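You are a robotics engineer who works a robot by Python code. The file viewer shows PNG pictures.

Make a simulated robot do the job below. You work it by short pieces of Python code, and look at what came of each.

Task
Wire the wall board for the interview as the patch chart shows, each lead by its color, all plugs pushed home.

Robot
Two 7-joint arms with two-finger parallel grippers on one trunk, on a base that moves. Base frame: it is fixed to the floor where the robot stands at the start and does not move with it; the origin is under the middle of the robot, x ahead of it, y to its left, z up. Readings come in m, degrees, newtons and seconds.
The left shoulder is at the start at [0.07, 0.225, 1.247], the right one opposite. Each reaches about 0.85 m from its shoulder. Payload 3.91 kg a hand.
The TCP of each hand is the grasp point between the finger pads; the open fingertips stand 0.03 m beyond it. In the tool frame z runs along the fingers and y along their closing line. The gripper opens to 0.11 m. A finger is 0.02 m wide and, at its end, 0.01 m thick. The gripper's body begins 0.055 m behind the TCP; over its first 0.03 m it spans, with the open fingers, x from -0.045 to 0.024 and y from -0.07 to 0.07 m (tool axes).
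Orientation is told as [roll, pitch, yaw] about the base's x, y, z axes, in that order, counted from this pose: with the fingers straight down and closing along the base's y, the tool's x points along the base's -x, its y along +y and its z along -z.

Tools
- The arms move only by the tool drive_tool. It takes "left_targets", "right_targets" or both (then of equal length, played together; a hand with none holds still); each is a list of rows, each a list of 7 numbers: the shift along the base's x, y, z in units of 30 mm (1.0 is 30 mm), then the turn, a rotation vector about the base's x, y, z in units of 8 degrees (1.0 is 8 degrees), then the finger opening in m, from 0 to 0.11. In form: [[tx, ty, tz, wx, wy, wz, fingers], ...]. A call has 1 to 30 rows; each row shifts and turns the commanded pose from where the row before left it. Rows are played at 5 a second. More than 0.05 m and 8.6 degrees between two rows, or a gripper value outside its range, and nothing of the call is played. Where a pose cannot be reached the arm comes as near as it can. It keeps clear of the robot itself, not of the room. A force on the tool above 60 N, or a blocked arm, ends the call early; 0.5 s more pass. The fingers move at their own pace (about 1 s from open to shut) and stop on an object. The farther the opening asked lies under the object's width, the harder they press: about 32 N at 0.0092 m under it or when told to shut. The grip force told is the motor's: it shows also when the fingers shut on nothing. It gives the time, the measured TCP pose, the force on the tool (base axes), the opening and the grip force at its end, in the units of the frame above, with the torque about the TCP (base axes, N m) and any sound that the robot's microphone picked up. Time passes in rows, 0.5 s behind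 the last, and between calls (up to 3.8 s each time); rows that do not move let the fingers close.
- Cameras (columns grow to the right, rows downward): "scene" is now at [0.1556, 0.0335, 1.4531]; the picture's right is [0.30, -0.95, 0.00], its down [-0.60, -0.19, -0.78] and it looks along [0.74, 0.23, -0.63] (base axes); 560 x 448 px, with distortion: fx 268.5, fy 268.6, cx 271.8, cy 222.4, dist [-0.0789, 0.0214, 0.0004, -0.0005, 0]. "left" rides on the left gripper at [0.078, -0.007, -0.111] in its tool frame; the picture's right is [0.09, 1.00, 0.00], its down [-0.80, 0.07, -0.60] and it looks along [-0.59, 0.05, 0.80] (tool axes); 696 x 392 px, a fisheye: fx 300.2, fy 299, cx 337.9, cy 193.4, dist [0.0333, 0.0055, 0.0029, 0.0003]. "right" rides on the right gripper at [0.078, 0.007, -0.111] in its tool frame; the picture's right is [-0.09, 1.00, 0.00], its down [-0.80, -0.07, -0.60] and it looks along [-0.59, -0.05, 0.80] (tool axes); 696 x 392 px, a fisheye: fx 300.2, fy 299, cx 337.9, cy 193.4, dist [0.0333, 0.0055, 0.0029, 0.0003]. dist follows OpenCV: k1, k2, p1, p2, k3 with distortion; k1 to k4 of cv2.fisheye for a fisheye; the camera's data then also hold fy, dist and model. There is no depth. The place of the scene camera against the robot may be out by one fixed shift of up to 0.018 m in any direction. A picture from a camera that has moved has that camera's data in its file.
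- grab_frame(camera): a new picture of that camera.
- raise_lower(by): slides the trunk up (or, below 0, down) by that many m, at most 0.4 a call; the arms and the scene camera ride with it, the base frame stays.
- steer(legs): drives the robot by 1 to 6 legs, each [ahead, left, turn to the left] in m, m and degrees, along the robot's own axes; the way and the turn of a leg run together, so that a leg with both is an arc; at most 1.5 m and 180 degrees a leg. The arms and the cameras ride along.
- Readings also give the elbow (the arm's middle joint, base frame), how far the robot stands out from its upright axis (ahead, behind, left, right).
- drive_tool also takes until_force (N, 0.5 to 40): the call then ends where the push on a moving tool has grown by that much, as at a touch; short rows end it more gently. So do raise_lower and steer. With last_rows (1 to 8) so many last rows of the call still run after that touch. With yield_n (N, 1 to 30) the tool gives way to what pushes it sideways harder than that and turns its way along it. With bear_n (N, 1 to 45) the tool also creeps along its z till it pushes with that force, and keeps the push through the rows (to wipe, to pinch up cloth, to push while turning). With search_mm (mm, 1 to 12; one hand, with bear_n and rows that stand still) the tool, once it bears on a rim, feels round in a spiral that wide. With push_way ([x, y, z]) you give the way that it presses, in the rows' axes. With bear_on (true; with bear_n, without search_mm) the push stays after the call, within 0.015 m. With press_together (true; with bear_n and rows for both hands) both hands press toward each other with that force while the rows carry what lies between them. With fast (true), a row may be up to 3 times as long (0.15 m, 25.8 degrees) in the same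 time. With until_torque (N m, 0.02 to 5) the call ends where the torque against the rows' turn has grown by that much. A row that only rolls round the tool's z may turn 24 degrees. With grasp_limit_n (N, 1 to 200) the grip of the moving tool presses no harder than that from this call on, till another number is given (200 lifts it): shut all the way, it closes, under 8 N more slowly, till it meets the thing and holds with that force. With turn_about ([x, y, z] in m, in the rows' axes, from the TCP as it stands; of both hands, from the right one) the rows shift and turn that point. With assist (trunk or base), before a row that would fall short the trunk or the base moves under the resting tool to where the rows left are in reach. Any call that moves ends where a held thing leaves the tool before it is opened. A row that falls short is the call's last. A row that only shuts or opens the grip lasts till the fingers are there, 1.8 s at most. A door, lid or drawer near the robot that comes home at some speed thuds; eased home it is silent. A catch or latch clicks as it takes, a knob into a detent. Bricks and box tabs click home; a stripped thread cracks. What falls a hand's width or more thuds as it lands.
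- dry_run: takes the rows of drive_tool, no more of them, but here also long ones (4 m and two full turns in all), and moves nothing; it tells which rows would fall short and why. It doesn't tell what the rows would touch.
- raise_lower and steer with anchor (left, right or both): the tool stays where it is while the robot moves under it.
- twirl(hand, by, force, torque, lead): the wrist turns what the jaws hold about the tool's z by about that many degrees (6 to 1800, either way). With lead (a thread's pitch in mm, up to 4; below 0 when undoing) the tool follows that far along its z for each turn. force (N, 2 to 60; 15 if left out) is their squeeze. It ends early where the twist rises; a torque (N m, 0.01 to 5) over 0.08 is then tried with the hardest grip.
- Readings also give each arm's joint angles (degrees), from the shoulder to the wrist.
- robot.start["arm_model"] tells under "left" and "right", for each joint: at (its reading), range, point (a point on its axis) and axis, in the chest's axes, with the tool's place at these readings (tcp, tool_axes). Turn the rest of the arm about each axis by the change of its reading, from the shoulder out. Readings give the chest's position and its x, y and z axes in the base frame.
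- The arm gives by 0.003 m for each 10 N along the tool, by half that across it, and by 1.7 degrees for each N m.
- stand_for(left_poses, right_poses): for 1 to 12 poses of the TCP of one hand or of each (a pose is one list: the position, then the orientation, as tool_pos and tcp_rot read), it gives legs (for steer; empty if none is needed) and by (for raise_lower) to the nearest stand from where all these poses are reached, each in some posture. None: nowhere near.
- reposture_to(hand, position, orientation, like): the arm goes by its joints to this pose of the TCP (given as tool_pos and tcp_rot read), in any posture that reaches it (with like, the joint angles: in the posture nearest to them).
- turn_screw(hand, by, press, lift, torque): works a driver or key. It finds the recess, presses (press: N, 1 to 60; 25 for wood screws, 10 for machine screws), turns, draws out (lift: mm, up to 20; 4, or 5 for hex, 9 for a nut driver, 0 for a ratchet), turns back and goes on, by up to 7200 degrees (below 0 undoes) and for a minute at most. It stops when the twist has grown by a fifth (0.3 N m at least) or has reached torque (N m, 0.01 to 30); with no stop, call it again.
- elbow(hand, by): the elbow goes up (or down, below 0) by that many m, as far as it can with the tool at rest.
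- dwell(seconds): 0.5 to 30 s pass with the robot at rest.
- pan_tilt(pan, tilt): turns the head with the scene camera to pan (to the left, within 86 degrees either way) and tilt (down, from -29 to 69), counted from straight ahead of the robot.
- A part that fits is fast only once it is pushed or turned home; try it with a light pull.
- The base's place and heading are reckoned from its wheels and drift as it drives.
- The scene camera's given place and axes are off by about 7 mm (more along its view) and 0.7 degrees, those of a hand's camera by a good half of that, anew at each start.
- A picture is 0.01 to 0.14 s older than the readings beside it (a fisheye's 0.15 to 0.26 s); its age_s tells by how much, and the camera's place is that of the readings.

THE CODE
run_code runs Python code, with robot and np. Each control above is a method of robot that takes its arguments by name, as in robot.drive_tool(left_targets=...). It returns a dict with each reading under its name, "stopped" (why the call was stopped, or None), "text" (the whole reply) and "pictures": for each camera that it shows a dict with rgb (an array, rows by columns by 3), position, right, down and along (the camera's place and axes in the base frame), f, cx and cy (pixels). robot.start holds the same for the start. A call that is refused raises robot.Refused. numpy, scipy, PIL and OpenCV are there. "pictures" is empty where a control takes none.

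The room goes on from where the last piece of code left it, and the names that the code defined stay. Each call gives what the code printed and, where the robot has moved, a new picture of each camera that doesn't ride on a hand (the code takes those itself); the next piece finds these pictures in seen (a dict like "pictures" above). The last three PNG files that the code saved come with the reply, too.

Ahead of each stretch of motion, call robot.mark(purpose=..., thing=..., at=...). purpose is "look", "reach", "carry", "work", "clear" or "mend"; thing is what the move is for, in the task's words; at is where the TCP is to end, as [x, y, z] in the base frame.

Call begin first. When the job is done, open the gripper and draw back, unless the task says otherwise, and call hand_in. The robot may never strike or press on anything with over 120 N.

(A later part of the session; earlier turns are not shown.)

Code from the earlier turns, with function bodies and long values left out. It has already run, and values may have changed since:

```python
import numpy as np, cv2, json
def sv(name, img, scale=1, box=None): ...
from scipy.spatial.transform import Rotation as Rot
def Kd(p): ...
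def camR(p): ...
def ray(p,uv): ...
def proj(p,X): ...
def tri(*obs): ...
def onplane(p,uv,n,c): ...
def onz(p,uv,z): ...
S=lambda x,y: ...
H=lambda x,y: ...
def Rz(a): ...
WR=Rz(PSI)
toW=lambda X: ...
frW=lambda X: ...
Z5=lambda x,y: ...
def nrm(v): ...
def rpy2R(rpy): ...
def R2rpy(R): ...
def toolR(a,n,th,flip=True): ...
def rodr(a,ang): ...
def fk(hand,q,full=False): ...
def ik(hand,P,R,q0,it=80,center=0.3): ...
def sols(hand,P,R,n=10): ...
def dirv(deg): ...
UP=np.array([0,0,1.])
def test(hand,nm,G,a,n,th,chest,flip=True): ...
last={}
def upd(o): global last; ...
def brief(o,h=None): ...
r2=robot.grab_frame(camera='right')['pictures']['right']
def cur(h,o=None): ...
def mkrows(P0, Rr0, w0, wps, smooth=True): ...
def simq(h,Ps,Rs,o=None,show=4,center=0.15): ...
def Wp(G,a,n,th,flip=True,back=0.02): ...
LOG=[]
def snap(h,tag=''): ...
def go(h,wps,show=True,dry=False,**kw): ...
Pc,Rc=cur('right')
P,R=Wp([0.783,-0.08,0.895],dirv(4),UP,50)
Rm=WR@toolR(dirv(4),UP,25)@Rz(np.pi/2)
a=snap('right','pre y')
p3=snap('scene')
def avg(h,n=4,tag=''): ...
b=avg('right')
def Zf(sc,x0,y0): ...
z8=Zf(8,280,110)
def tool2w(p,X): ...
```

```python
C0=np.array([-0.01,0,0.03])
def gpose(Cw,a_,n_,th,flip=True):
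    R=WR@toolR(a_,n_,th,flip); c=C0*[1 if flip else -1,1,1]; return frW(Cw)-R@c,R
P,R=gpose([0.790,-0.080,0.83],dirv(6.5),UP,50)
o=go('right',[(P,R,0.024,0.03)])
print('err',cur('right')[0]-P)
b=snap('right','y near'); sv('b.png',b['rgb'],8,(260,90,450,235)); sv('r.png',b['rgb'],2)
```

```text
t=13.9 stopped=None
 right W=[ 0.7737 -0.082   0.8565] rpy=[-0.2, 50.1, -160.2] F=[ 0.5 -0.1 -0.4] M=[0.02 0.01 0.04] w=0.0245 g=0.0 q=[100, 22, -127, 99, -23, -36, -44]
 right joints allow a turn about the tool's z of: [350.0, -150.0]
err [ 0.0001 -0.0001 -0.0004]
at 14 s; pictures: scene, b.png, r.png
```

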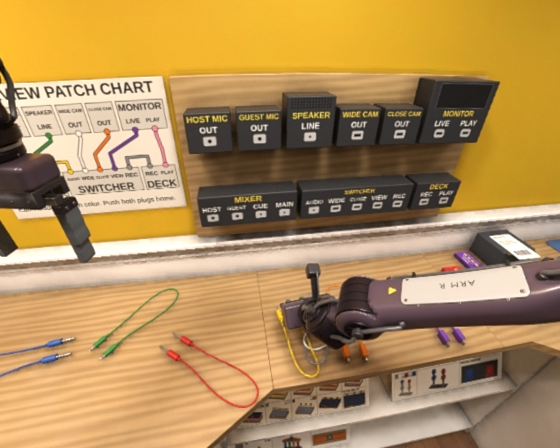

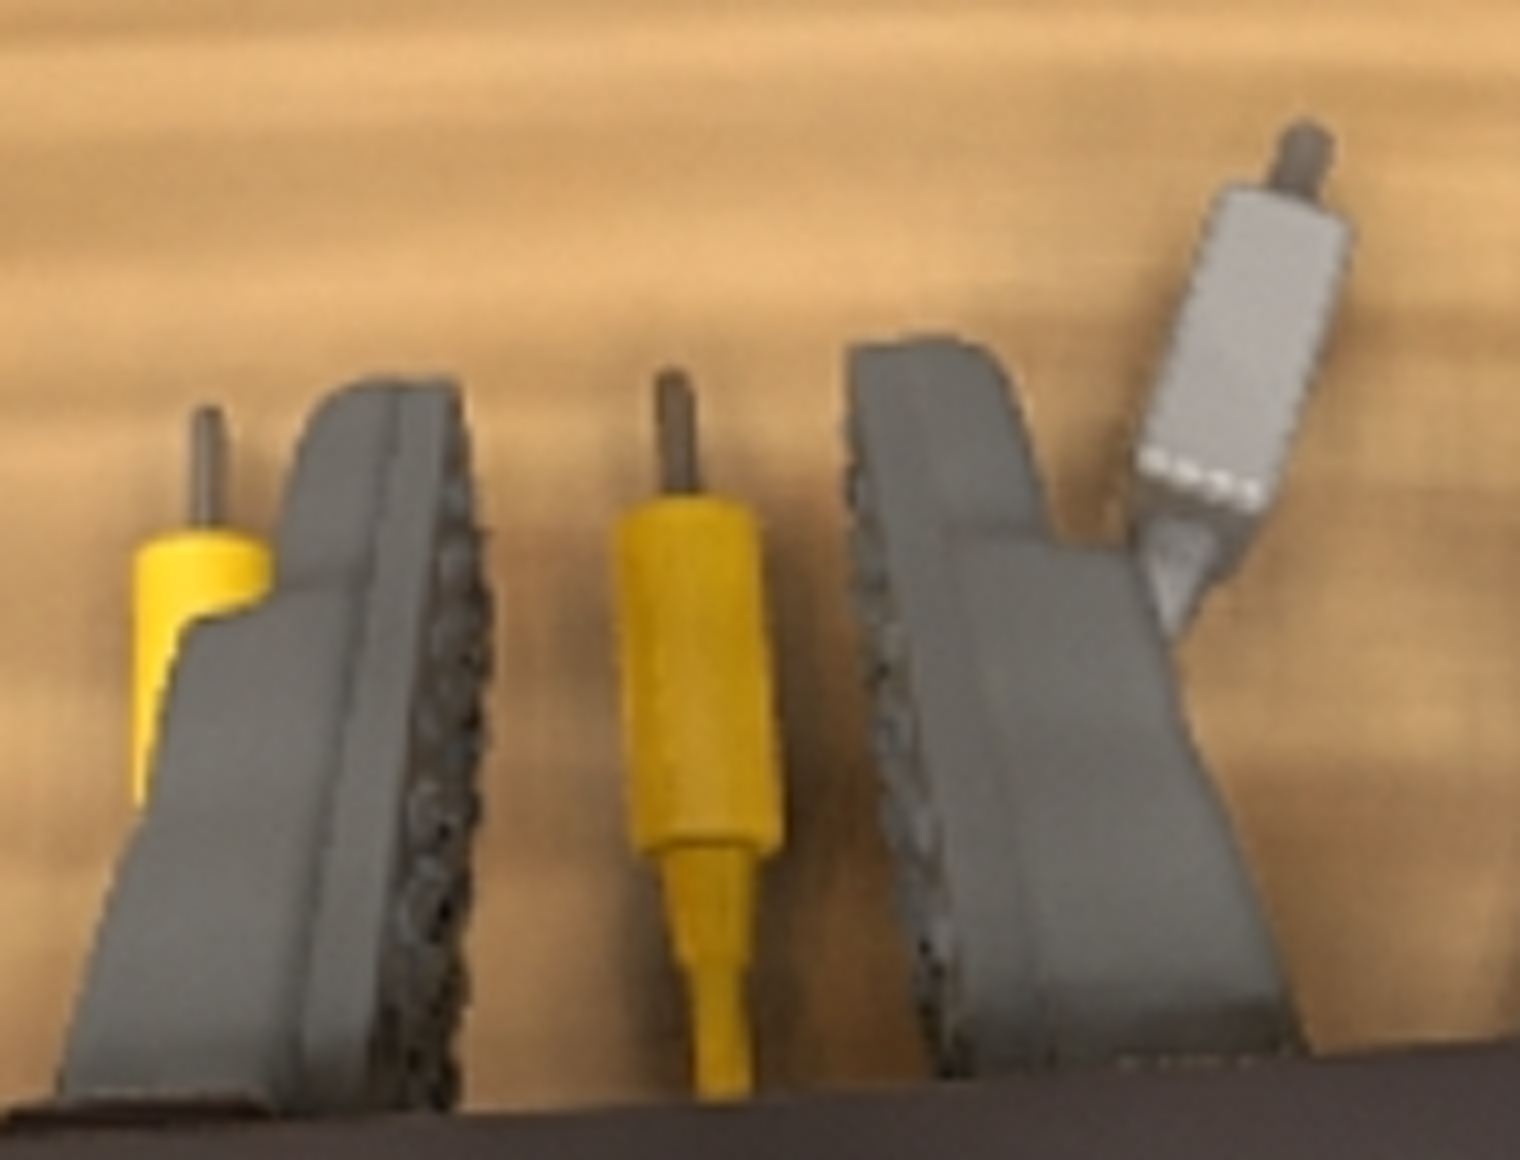

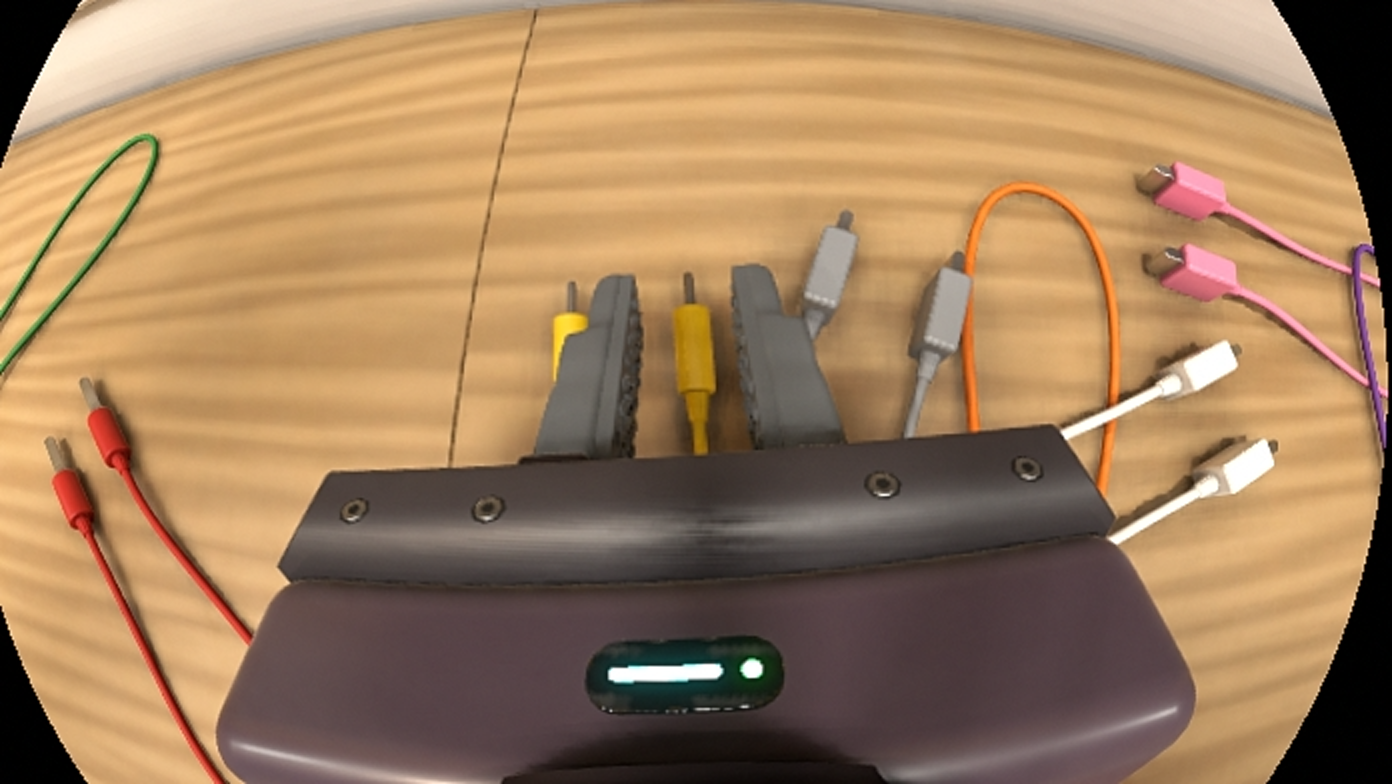

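```python
print('cam in tool',b['R'].T@(b['position']-b['tcp']))
for nm,q,q2 in [('red',H(182,463),H(107,435)),('red',H(150,521),H(73,499)),('pink',H(1115,211),H(1195,192)),('pink',H(1120,283),H(1205,273)),('white',H(1118,362),H(1207,366)),('white',H(1154,443),H(1243,466)),('seam',H(543,76),H(536,9))]:
    X,e=tri((a,q),(b,q2)); print(nm,toW(X),e)
z8b=Zf(8,260,90)
for nm,q in dict(tip=(674,370),sh=(684,518),rear=(708,852),relief=(717,965),o_tip=(206,405),o_sh=(203,552)).items(): print(nm,toW(onz(b,z8b(*q),0.810)))
for y in(-1,1):
    for x in (0.01,-0.01): print(x,y,(proj(b,tool2w(b,[x,y*0.01225,0.03]))-[260,90]+.5)*8-.5)
```

```text
cam in tool [ 0.0784  0.008  -0.1108]
red [0.748  0.1922 0.8002] [array([ 0. , -1.3]), array([-0.1,  1.4])]
red [0.7137 0.2185 0.7986] [array([-0.1, -1.1]), array([0.1, 1.2])]
pink [ 0.8775 -0.2959  0.8073] [array([-0.1, -0.2]), array([0.1, 0.2])]
pink [ 0.8345 -0.2818  0.8139] [array([-0.2, -0.5]), array([0.2, 0.6])]
white [ 0.7946 -0.2671  0.8196] [array([-0.1, -0.7]), array([0.1, 0.8])]
white [ 0.7595 -0.2873  0.8134] [array([ 0. , -0.8]), array([-0.,  1.])]
seam [ 0.9614 -0.0017  0.8004] [array([ 1. , -0.5]), array([-1.1,  0.5])]
tip [ 0.8204 -0.0807  0.81  ]
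sh [ 0.8075 -0.0822  0.81  ]
rear [ 0.7805 -0.0854  0.81  ]
relief [ 0.7718 -0.0865  0.81  ]
o_tip [ 0.8166 -0.0423  0.81  ]
o_sh [ 0.8036 -0.0435  0.81  ]
0.01 -1 [413.0742 407.9485]
-0.01 -1 [451.9103 663.66  ]
0.01 1 [788.6505 377.9908]
-0.01 1 [803.8908 637.6107]
at 14 s; pictures: none, as the robot has not moved
```

```python
P,R=gpose([0.790,-0.081,0.812],dirv(6.5),UP,50)
P2=P-[0,0,0.02]
o=go('right',[(P,R,0.024,0.02),(P2,R,0.024,0.002)],until_force=2.5)
Pc,Rc=cur('right'); print('C0',toW(Pc+Rc@C0))
```

```text
t=16.7 stopped=stopped in row 9 (right hand): the force on the tool changed by as much as was asked; the commanded pose now lies on the row's line, as far along as the tool got
 right W=[ 0.7726 -0.083   0.8258] rpy=[-0.2, 50.1, -160.2] F=[ 0.   0.2 -0.3] M=[-0.02 -0.01 -0.01] w=0.0245 g=0.3 q=[93, 23, -126, 96, -19, -38, -50]
 right joints allow a turn about the tool's z of: [330.0, -140.0] | stopped in row 9 (right hand): the force on the tool changed by as much as was asked; the commanded pose now lies on the row's line, as far along as the tool got
C0 [ 0.7891 -0.0811  0.7989]
at 17 s; pictures: scene
```

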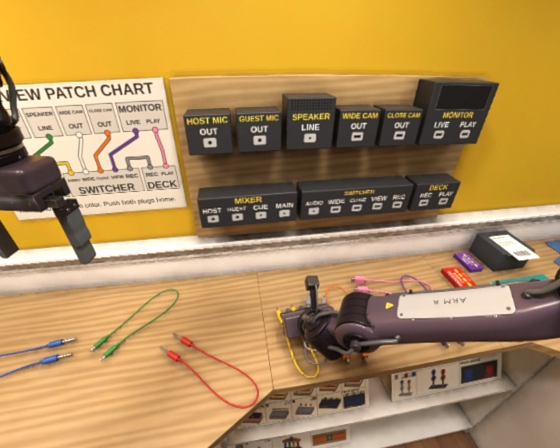

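```python
c=snap('right','y down')
o=go('right',[(Pc+[0,0,0.0005],Rc,0.0)]+[(Pc+[0,0,0.0005],Rc,0.0)]*2)
d=snap('right','y grip')
sv('a.png',np.hstack([c['rgb'][100:235,280:420],d['rgb'][100:235,280:420]]),5.5)
print('C0',toW(cur('right')[0]+cur('right')[1]@C0)); print('cam in tool',c['R'].T@(c['position']-c['tcp']),d['R'].T@(d['position']-d['tcp']))
```

```text
t=18.1 stopped=None
 right W=[ 0.7727 -0.0825  0.8259] rpy=[-0.2, 50.0, -160.1] F=[ 0.   0.9 -0.6] M=[ 0.02 -0.   -0.01] w=0.0105 g=31.8 q=[93, 22, -125, 96, -19, -38, -50]
 right joints allow a turn about the tool's z of: [330.0, -140.0]
C0 [ 0.7891 -0.0805  0.799 ]
cam in tool [ 0.079   0.0074 -0.1116] [ 0.0789  0.0066 -0.1118]
at 18 s; pictures: scene, a.png
```

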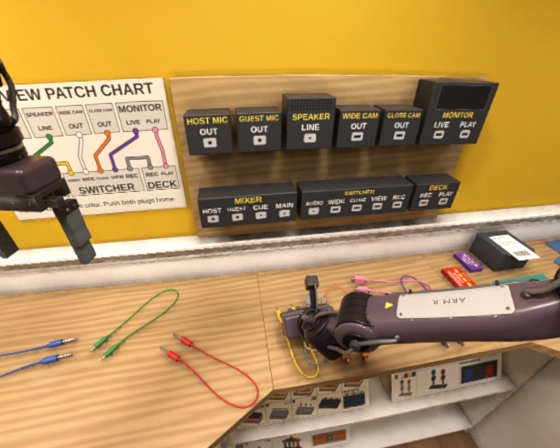

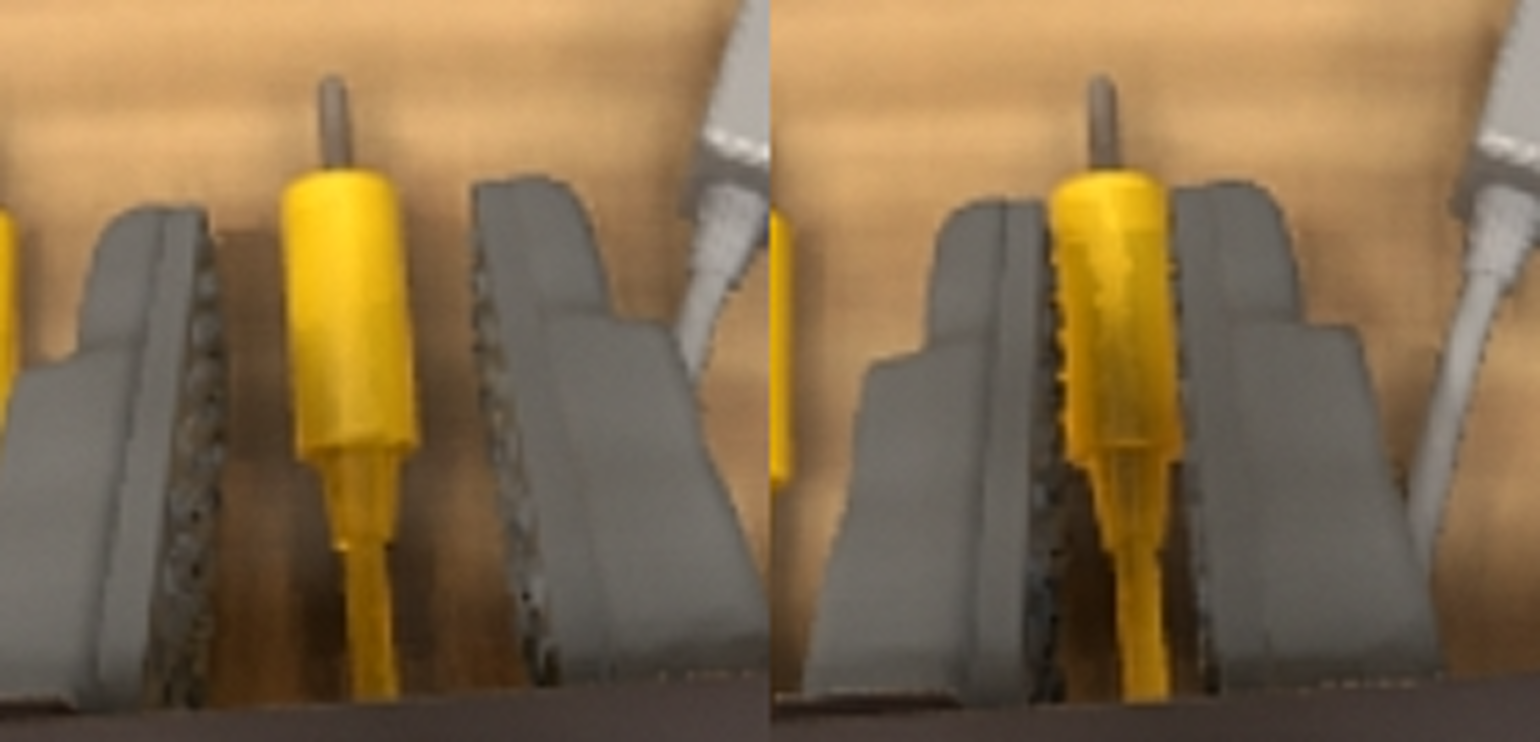

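```python
Pc,Rc=cur('right')
z55=Zf(5.5,280,100)
tipw=onz(d,z55(1101-770,76),0.8055); tip_t=Rc.T@(tipw-Pc); print(tip_t); tip_t[1]=0
def tpose(tipW,tip_t,a_,n_,th,flip=True):
    R=WR@toolR(a_,n_,th,flip); return frW(tipW)-R@tip_t,R
P,R=tpose([0.86,-0.07,1.03],tip_t,dirv(0),UP,50)
robot.mark(purpose='carry',thing='yellow lead to MIXER MAIN',at=list(P+frW([0.07,0,0])))
o=go('right',[(Pc+[0,0,0.03],Rc,0.0,0.02),(P,R,0.0,0.03)])
e1=snap('right','main far'); sv('r.png',e1['rgb'],2)
sc=snap('scene'); sv('s.png',sc['rgb'],2.5)
```

```text
[0.0162 0.0023 0.0511]
t=20.4 stopped=None
 right W=[ 0.8104 -0.071   1.0519] rpy=[0.4, 49.7, -166.5] F=[ 0.1  0.4 -0.7] M=[-0.   -0.01 -0.01] w=0.0105 g=32.2 q=[112, 20, -104, 94, -57, -24, -32]
 right joints allow a turn about the tool's z of: [360.0, -170.0]
at 21 s; pictures: scene, r.png, s.png
```

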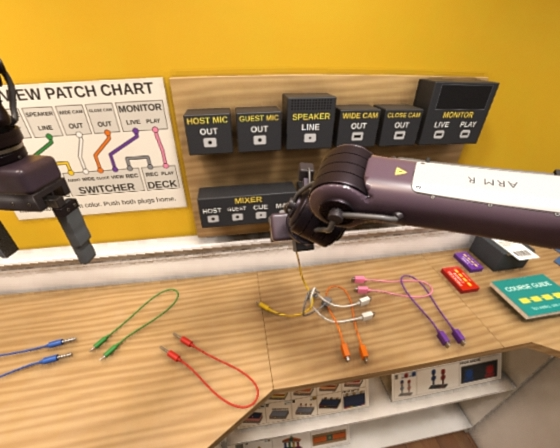

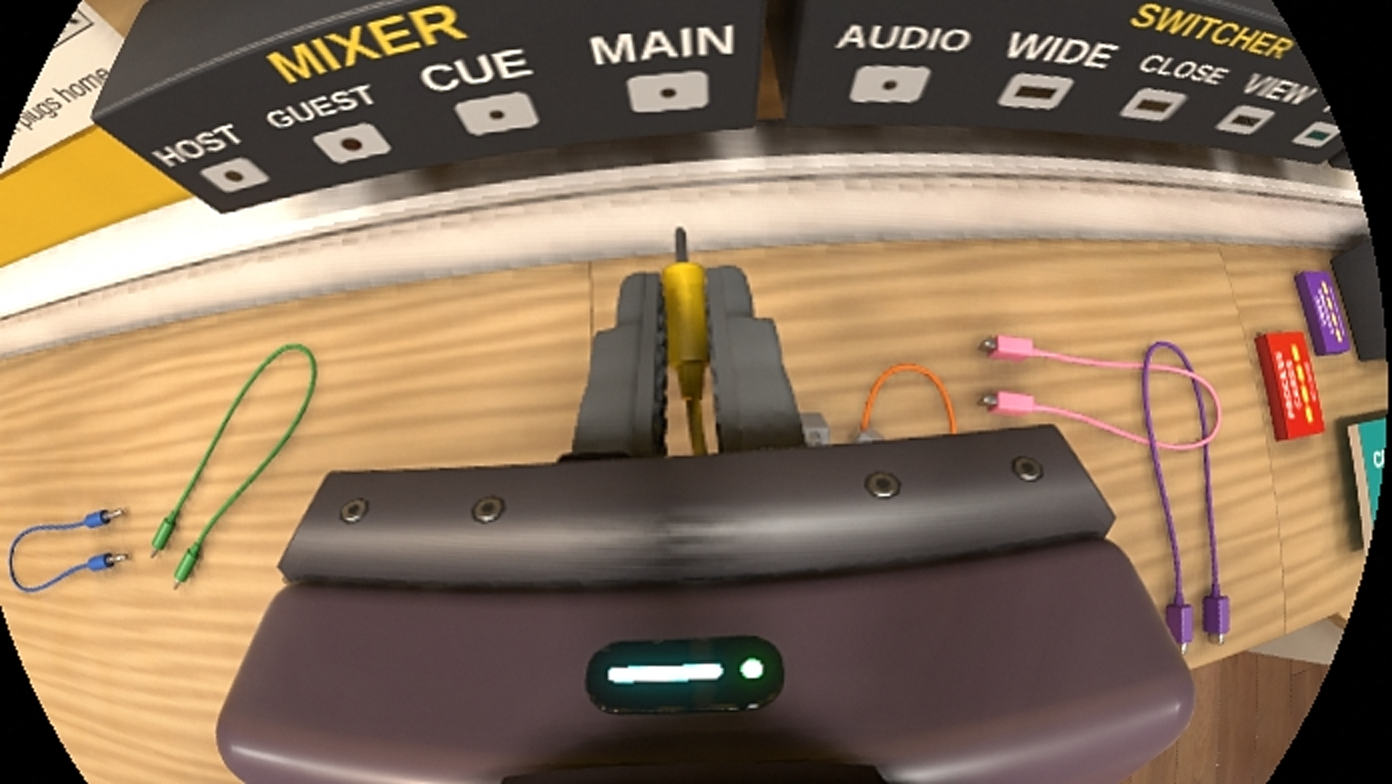

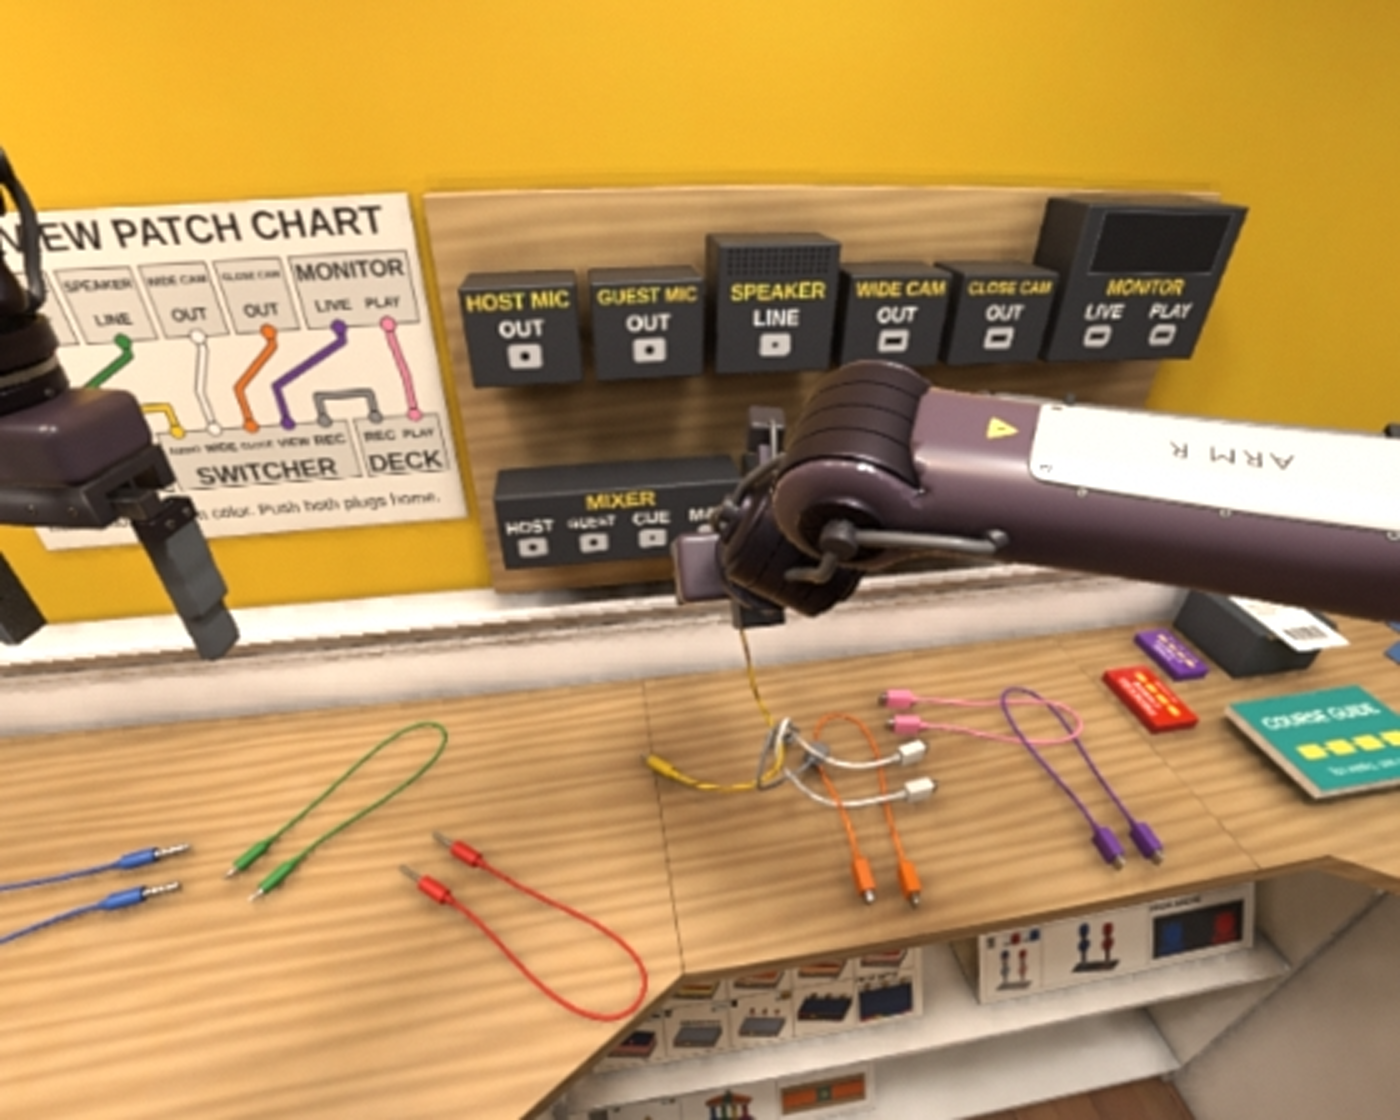

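```python
sv('a.png',sc['rgb'],9,(245,240,385,370))
lf=snap('left'); sv('l.png',lf['rgb'],7,(60,40,220,200))
sv('b.png',r2['rgb'],10,(290,80,420,200))
```

```text
at 25 s; pictures: a.png, l.png, b.png
```

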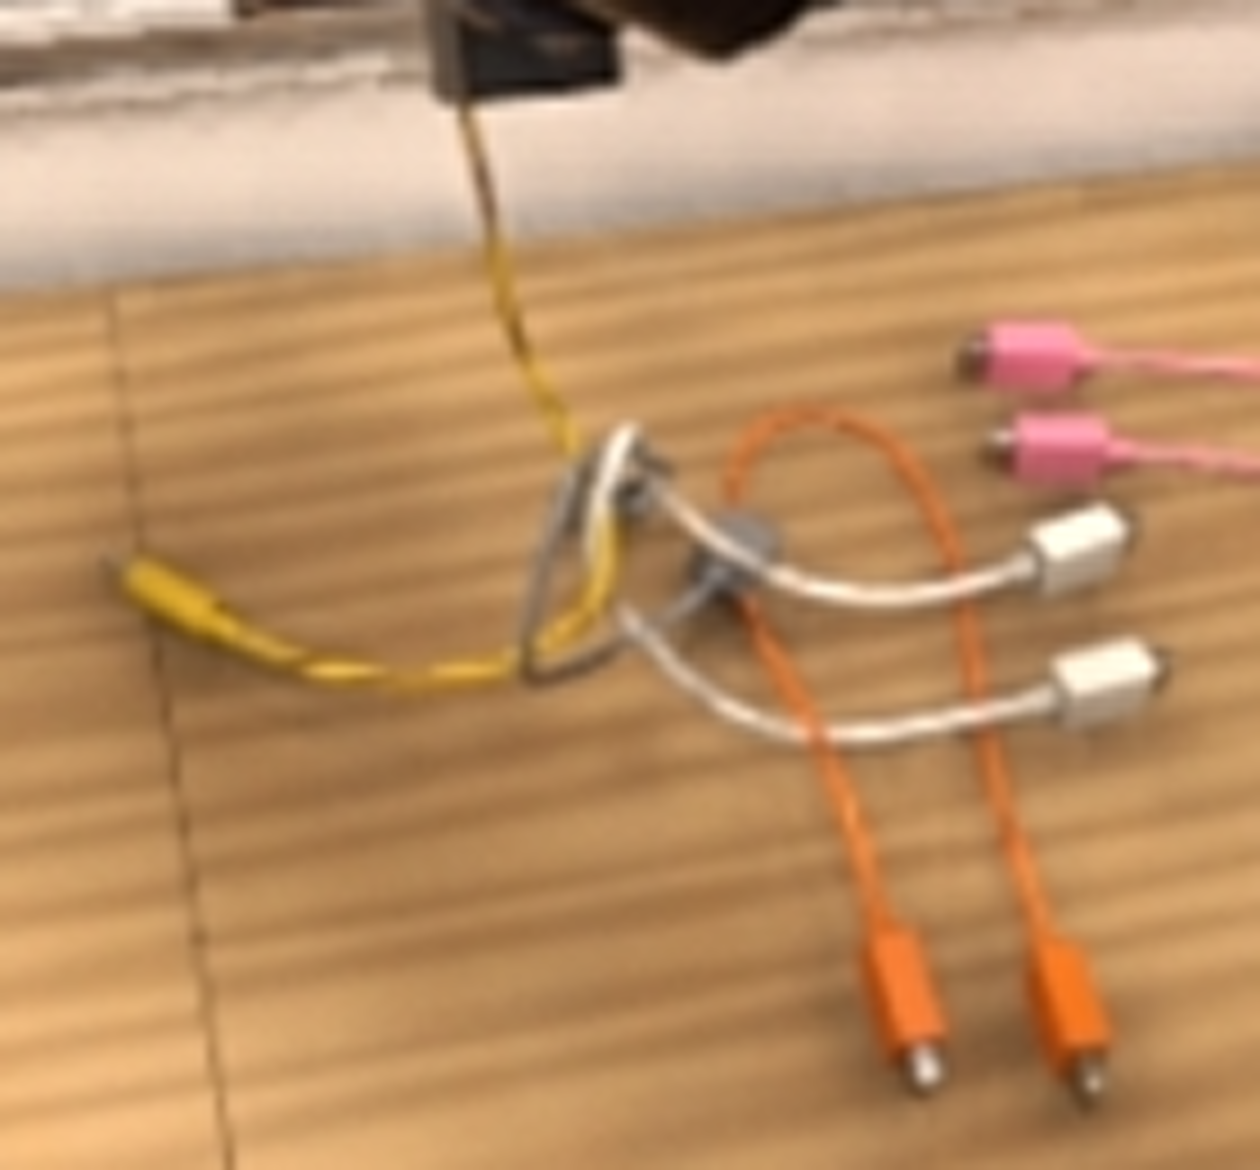

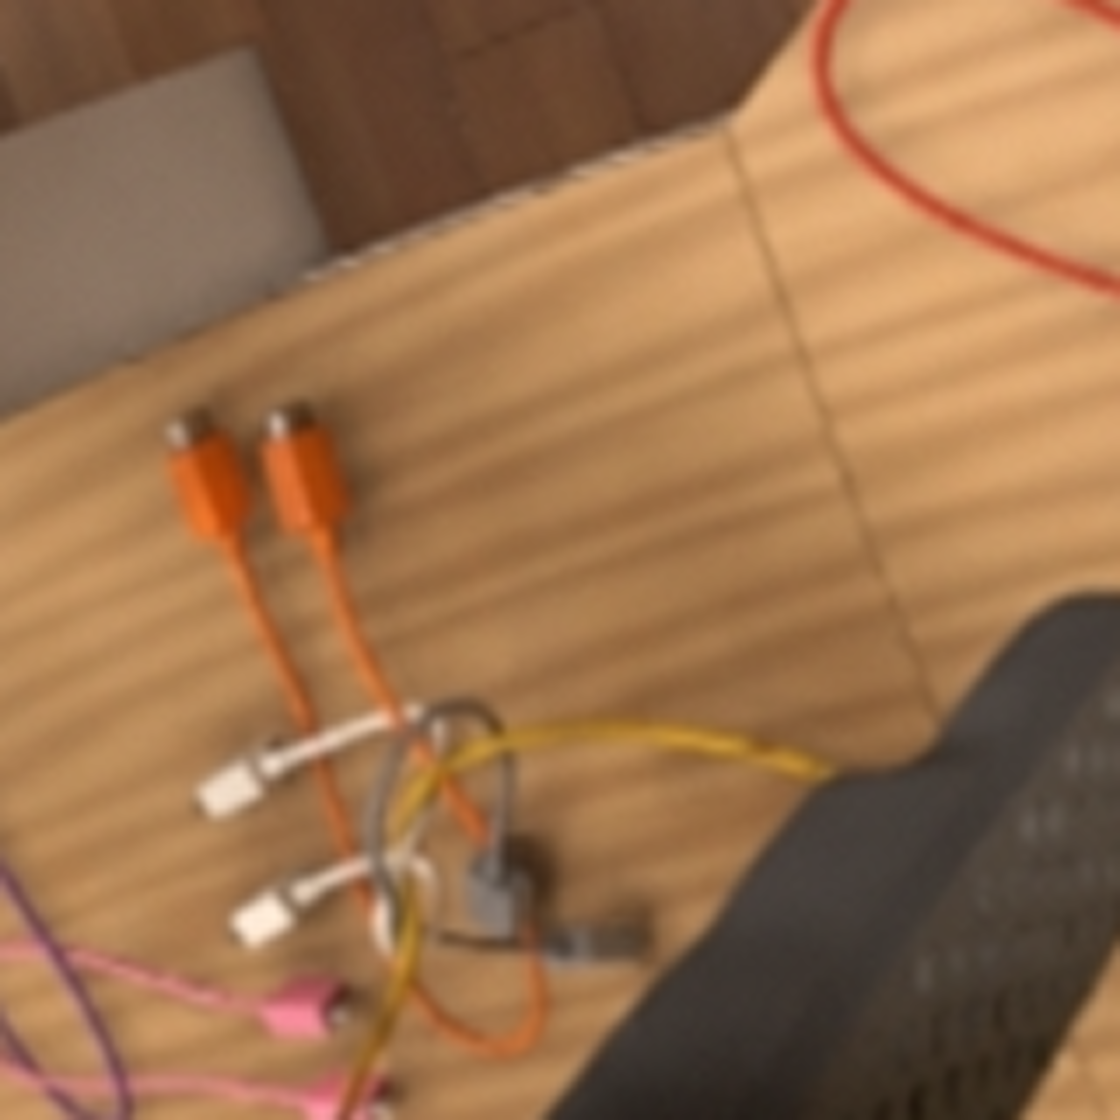

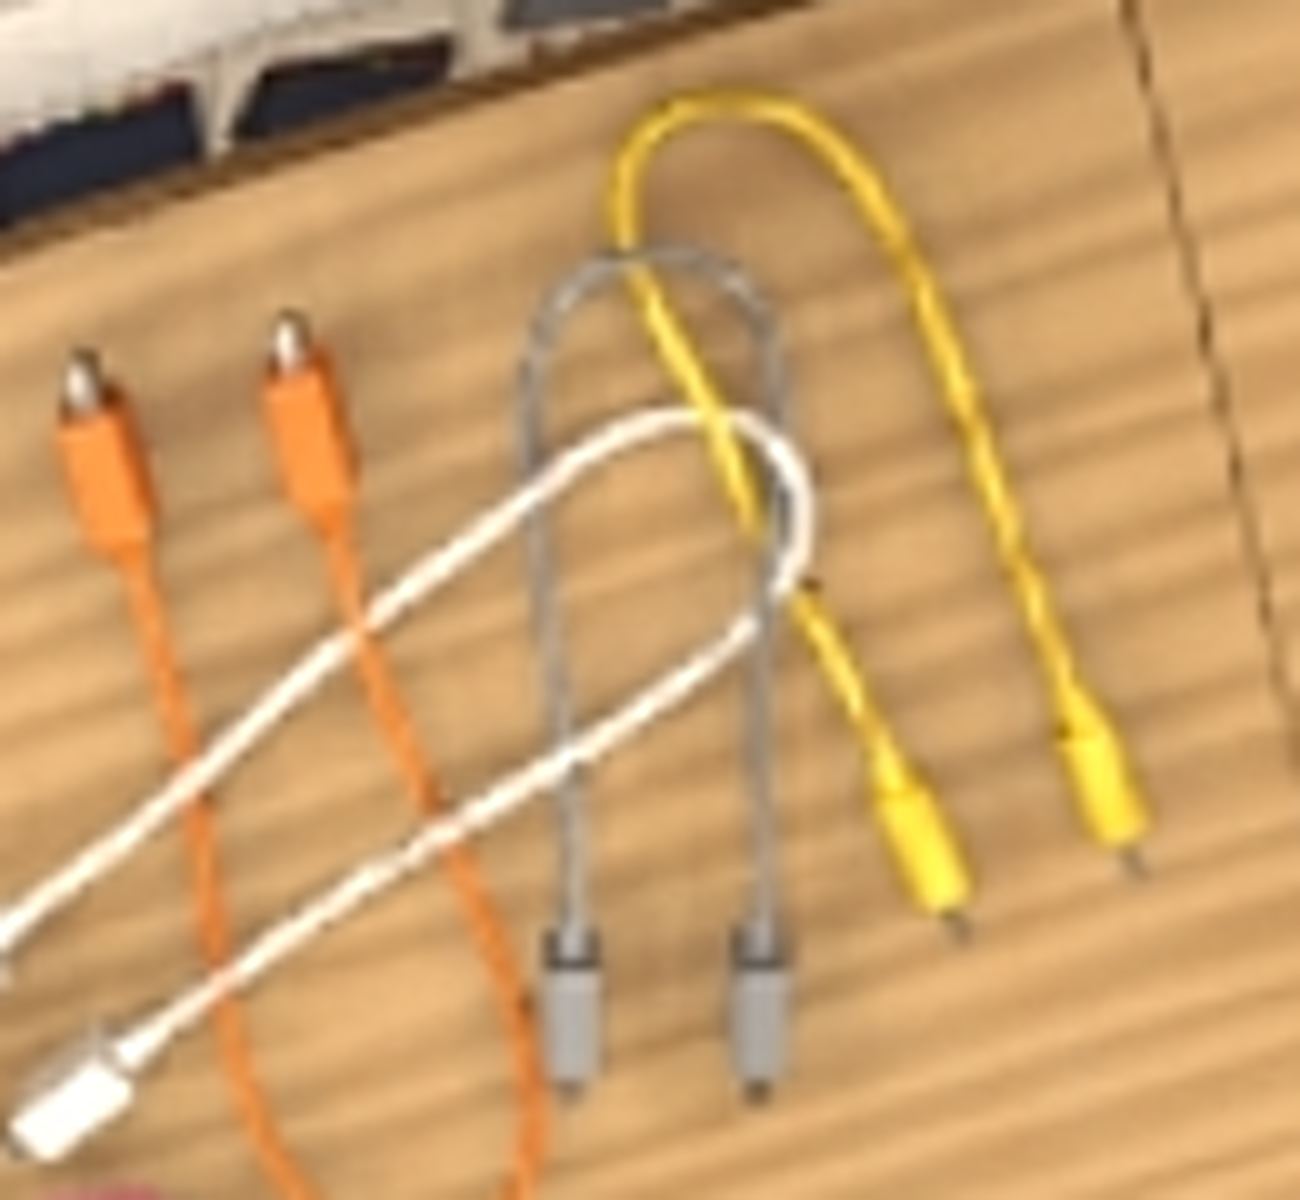

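```python
from scipy import ndimage as ndi
def rect(p,org,ex,ey,w,h,res):
    # plane patch centred on org (W coords), ex to the right, ey downward
    xs=(np.arange(int(w/res))-(int(w/res)-1)/2)*res; ys=(np.arange(int(h/res))-(int(h/res)-1)/2)*res
    X=np.array(org)+xs[None,:,None]*np.array(ex)+ys[:,None,None]*np.array(ey)
    uv=proj(p,frW(X.reshape(-1,3))).reshape(len(ys),len(xs),2).astype(np.float32)
    return cv2.remap(p['rgb'],uv[...,0],uv[...,1],cv2.INTER_CUBIC),X
def plate(p,uv,u=0.923,dbg=False):
    X0=toW(onplane(p,uv,WR[:,0],u))
    for it in range(2):
        im,X=rect(p,X0,[0,-1,0],[0,0,-1],0.040,0.031,0.0002)
        g=im.astype(float).mean(2); hh,ww=g.shape
        hi=np.percentile(g[hh//2-45:hh//2+45,ww//2-55:ww//2+55],85); lo=np.percentile(g,15)
        m=ndi.binary_fill_holes(g>(hi+lo)/2); m=ndi.binary_opening(m,iterations=8)
        lb,n=ndi.label(m); k=lb[hh//2,ww//2]
        if k==0: k=np.argmax(np.bincount(lb.ravel())[1:])+1
        m=lb==k; X0=X[m].mean(0)
    if dbg: return proj(p,frW(X0)),im,m
    return proj(p,frW(X0))
OBS={}  # (pic id) -> {name: uv}
def addobs(p,d,refine=True):
    out=OBS.setdefault(p['id'],{}); ims=[]
    for k,uv in d.items():
        if refine:
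            q,im,m=plate(p,uv,dbg=True); im=im.copy(); im[m^ndi.binary_erosion(m)]=[255,0,0]; ims.append(im)
        else: q=np.array(uv,float)
        out[k]=q
    return ims
ims=addobs(e1,dict(host=H(233,176),guest=H(352,144),cue=H(497,115),main=H(668,92),audio=H(889,85),wide=H(1035,92),close=H(1153,105),view=H(1246,121)))
for k,q in OBS[e1['id']].items(): print(k,q,toW(onplane(e1,q,WR[:,0],0.923)))
sv('a.png',np.vstack([np.hstack(ims[:4]),np.hstack(ims[4:])]),2)
d3=dict(hostmic=(524,355),guestmic=(649,349),speaker=(774,343),widecam=(892,340),closecam=(997,337),live=(1097,335),mplay=(1162,334),host=(532,546),guest=(593,541),cue=(652,536),main=(711,532),audio=(784,526),wide=(838,522),close=(891,518),view=(943,514),srec=(993,511),drec=(1058,505),dplay=(1108,502))
ims=addobs(p3,{k:S(*v) for k,v in d3.items()})
for k,q in OBS[p3['id']].items(): print(k,q,toW(onplane(p3,q,WR[:,0],0.923)))
sv('b.png',np.vstack([np.hstack(ims[:6]),np.hstack(ims[6:12]),np.hstack(ims[12:])]),1)
sv('c.png',np.hstack([d['rgb'][100:235,280:420],e1['rgb'][100:235,280:420]]),5.5)
```

```text
host [116.8318  87.3257] [0.923  0.1174 1.0172]
guest [175.5299  71.4506] [0.923  0.0543 1.0172]
cue [247.9956  56.6719] [ 0.923  -0.0075  1.0172]
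main [333.8231  45.7441] [ 0.923  -0.0705  1.0172]
audio [444.329   41.8141] [ 0.923  -0.1506  1.0172]
wide [517.4582  45.4813] [ 0.923  -0.212   1.0172]
close [576.2557  52.0986] [ 0.923  -0.2732  1.0173]
view [622.2852  59.634 ] [ 0.923  -0.3341  1.0172]
hostmic [209.4751 141.6799] [0.923  0.0902 1.2205]
guestmic [259.2751 139.1279] [ 0.923  -0.0137  1.2211]
speaker [309.5864 137.0796] [ 0.923  -0.123   1.2215]
widecam [356.8746 135.4786] [ 0.923  -0.2317  1.222 ]
closecam [399.0614 134.3721] [ 0.923  -0.3353  1.2225]
live [438.4975 133.5335] [ 0.923  -0.4391  1.2231]
mplay [464.4888 133.1349] [ 0.923  -0.5118  1.2233]
host [212.5949 218.1147] [0.923  0.105  1.0343]
guest [237.0291 216.2812] [0.923  0.0457 1.0343]
cue [260.523  214.4115] [ 0.923  -0.0122  1.0346]
main [284.0437 212.481 ] [ 0.923  -0.0714  1.0352]
audio [313.292  210.1763] [ 0.923  -0.1469  1.0356]
wide [335.1565 208.569 ] [ 0.923  -0.205   1.0357]
close [356.3278 206.9086] [ 0.923  -0.263   1.0361]
view [376.8521 205.3257] [ 0.923  -0.3209  1.0364]
srec [396.787  203.9559] [ 0.923  -0.3791  1.0362]
drec [423.4244 201.7809] [ 0.923  -0.4599  1.0371]
dplay [442.9897 200.4144] [ 0.923  -0.522   1.0371]
at 25 s; pictures: a.png, b.png, c.png
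```

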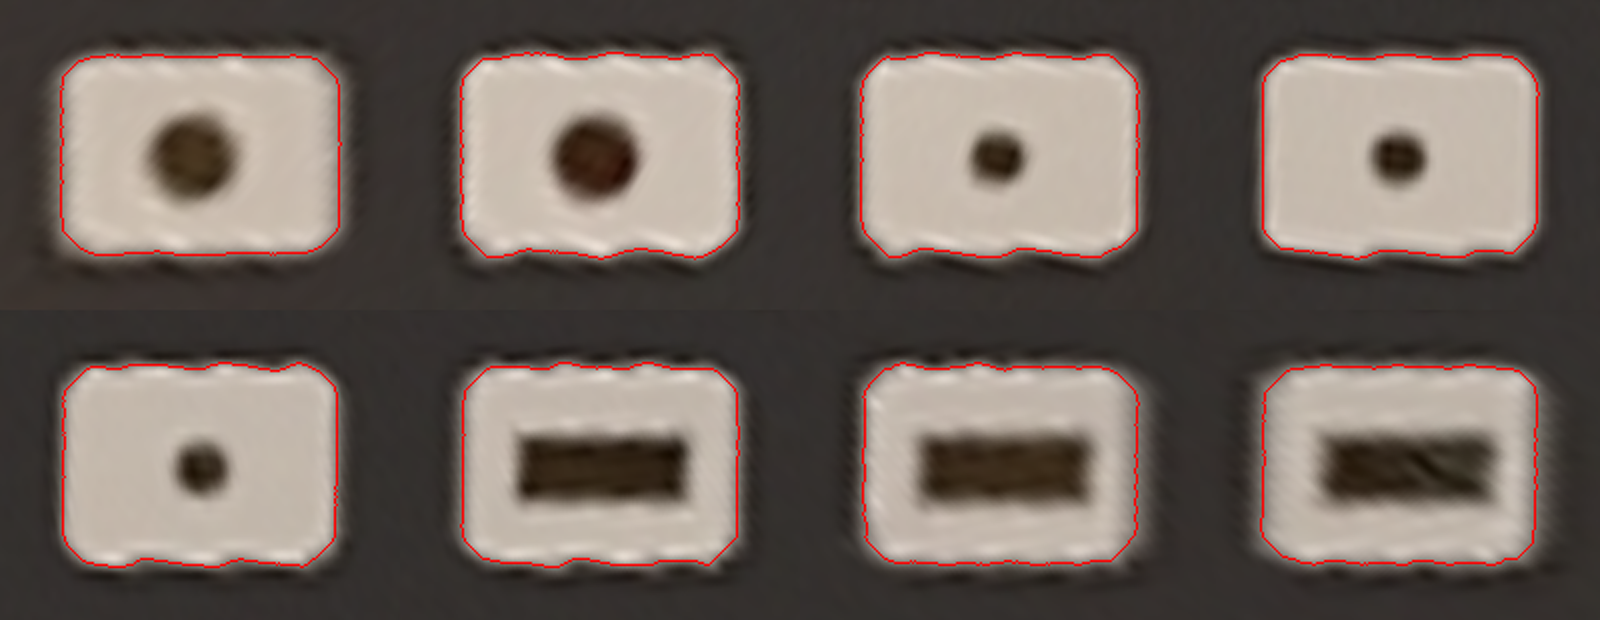

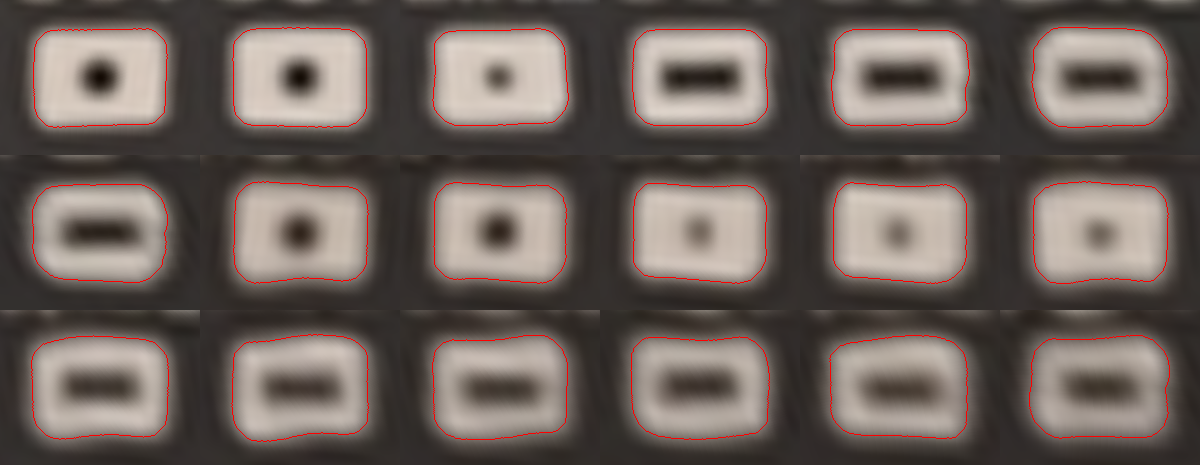

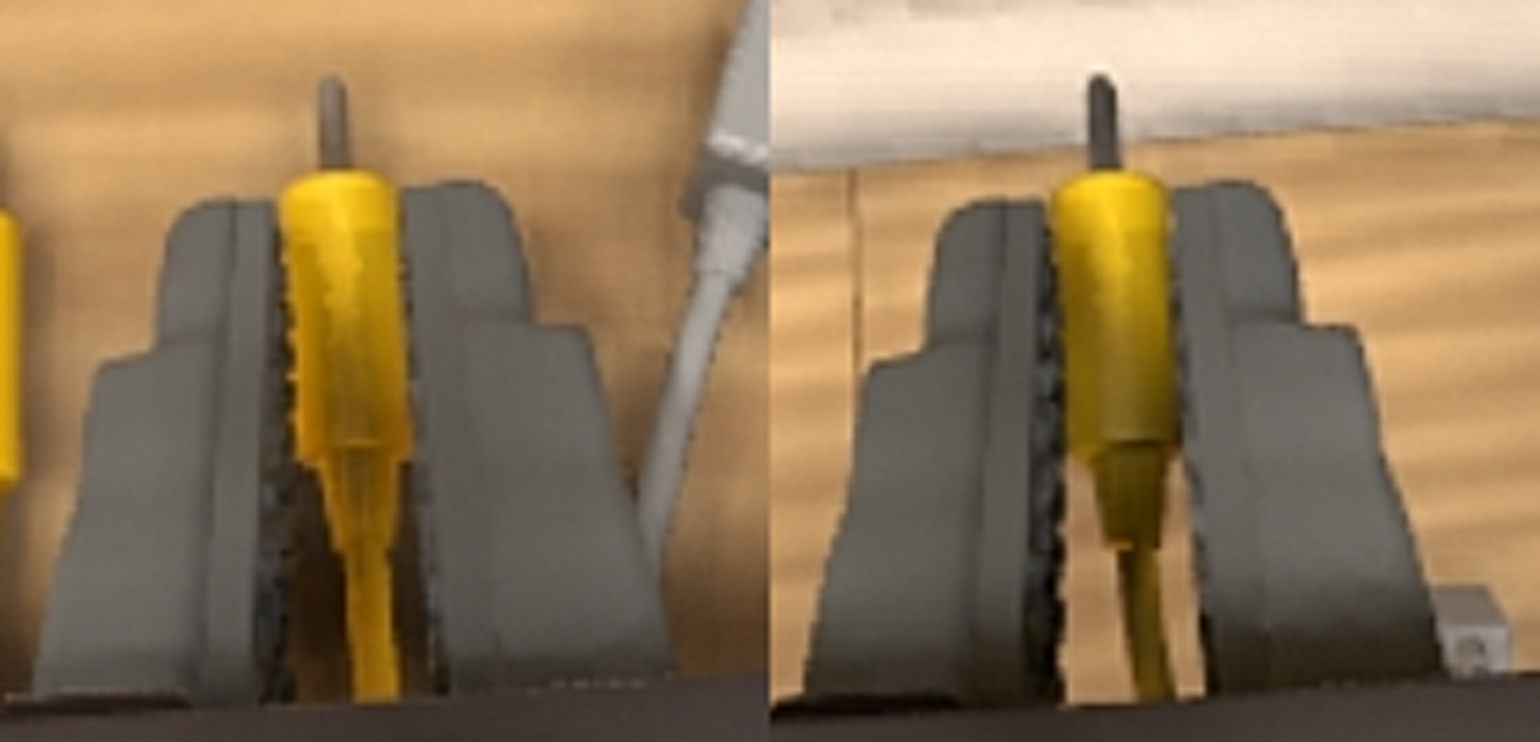

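```python
P,R=tpose([0.896,-0.068,1.028],tip_t,dirv(0),UP,50)
o=go('right',[(P,R,0.0,0.02)])
e2=snap('right','main near'); sv('r.png',e2['rgb'],2)
g={k:proj(e2,frW(toW(onplane(e1,q,WR[:,0],0.915)))) for k,q in OBS[e1['id']].items()}
ims=addobs(e2,g); sv('a.png',np.vstack([np.hstack(ims[:4]),np.hstack(ims[4:])]),1)
for k in g: 
    X,e=tri((e1,OBS[e1['id']][k]),(e2,OBS[e2['id']][k])); print(k,toW(X),e)
```

```text
t=30.1 stopped=None
 right W=[ 0.8458 -0.0668  1.0482] rpy=[-0.3, 50.2, -166.8] F=[-0.5  0.5 -0.3] M=[-0.03 -0.01 -0.01] w=0.0105 g=32.2 q=[110, 16, -105, 85, -54, -22, -36]
 right joints allow a turn about the tool's z of: [360.0, -160.0]
host [0.9156 0.1074 1.0252] [array([0.5, 0.1]), array([-0.5, -0.1])]
guest [0.9153 0.0472 1.0256] [array([0.5, 0.1]), array([-0.6, -0.1])]
cue [ 0.9148 -0.0117  1.0263] [array([0.6, 0. ]), array([-0.6, -0. ])]
main [ 0.9142 -0.0711  1.0272] [array([ 0.5, -0.1]), array([-0.6,  0.1])]
audio [ 0.9137 -0.1461  1.0279] [array([ 0.4, -0.2]), array([-0.4,  0.2])]
wide [ 0.9137 -0.2036  1.0279] [array([ 0.3, -0.2]), array([-0.3,  0.2])]
close [ 0.9138 -0.2609  1.0279] [array([ 0.2, -0.2]), array([-0.2,  0.2])]
view [ 0.9139 -0.3183  1.0277] [array([ 0.2, -0.2]), array([-0.2,  0.2])]
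at 30 s; pictures: scene, r.png, a.png
```

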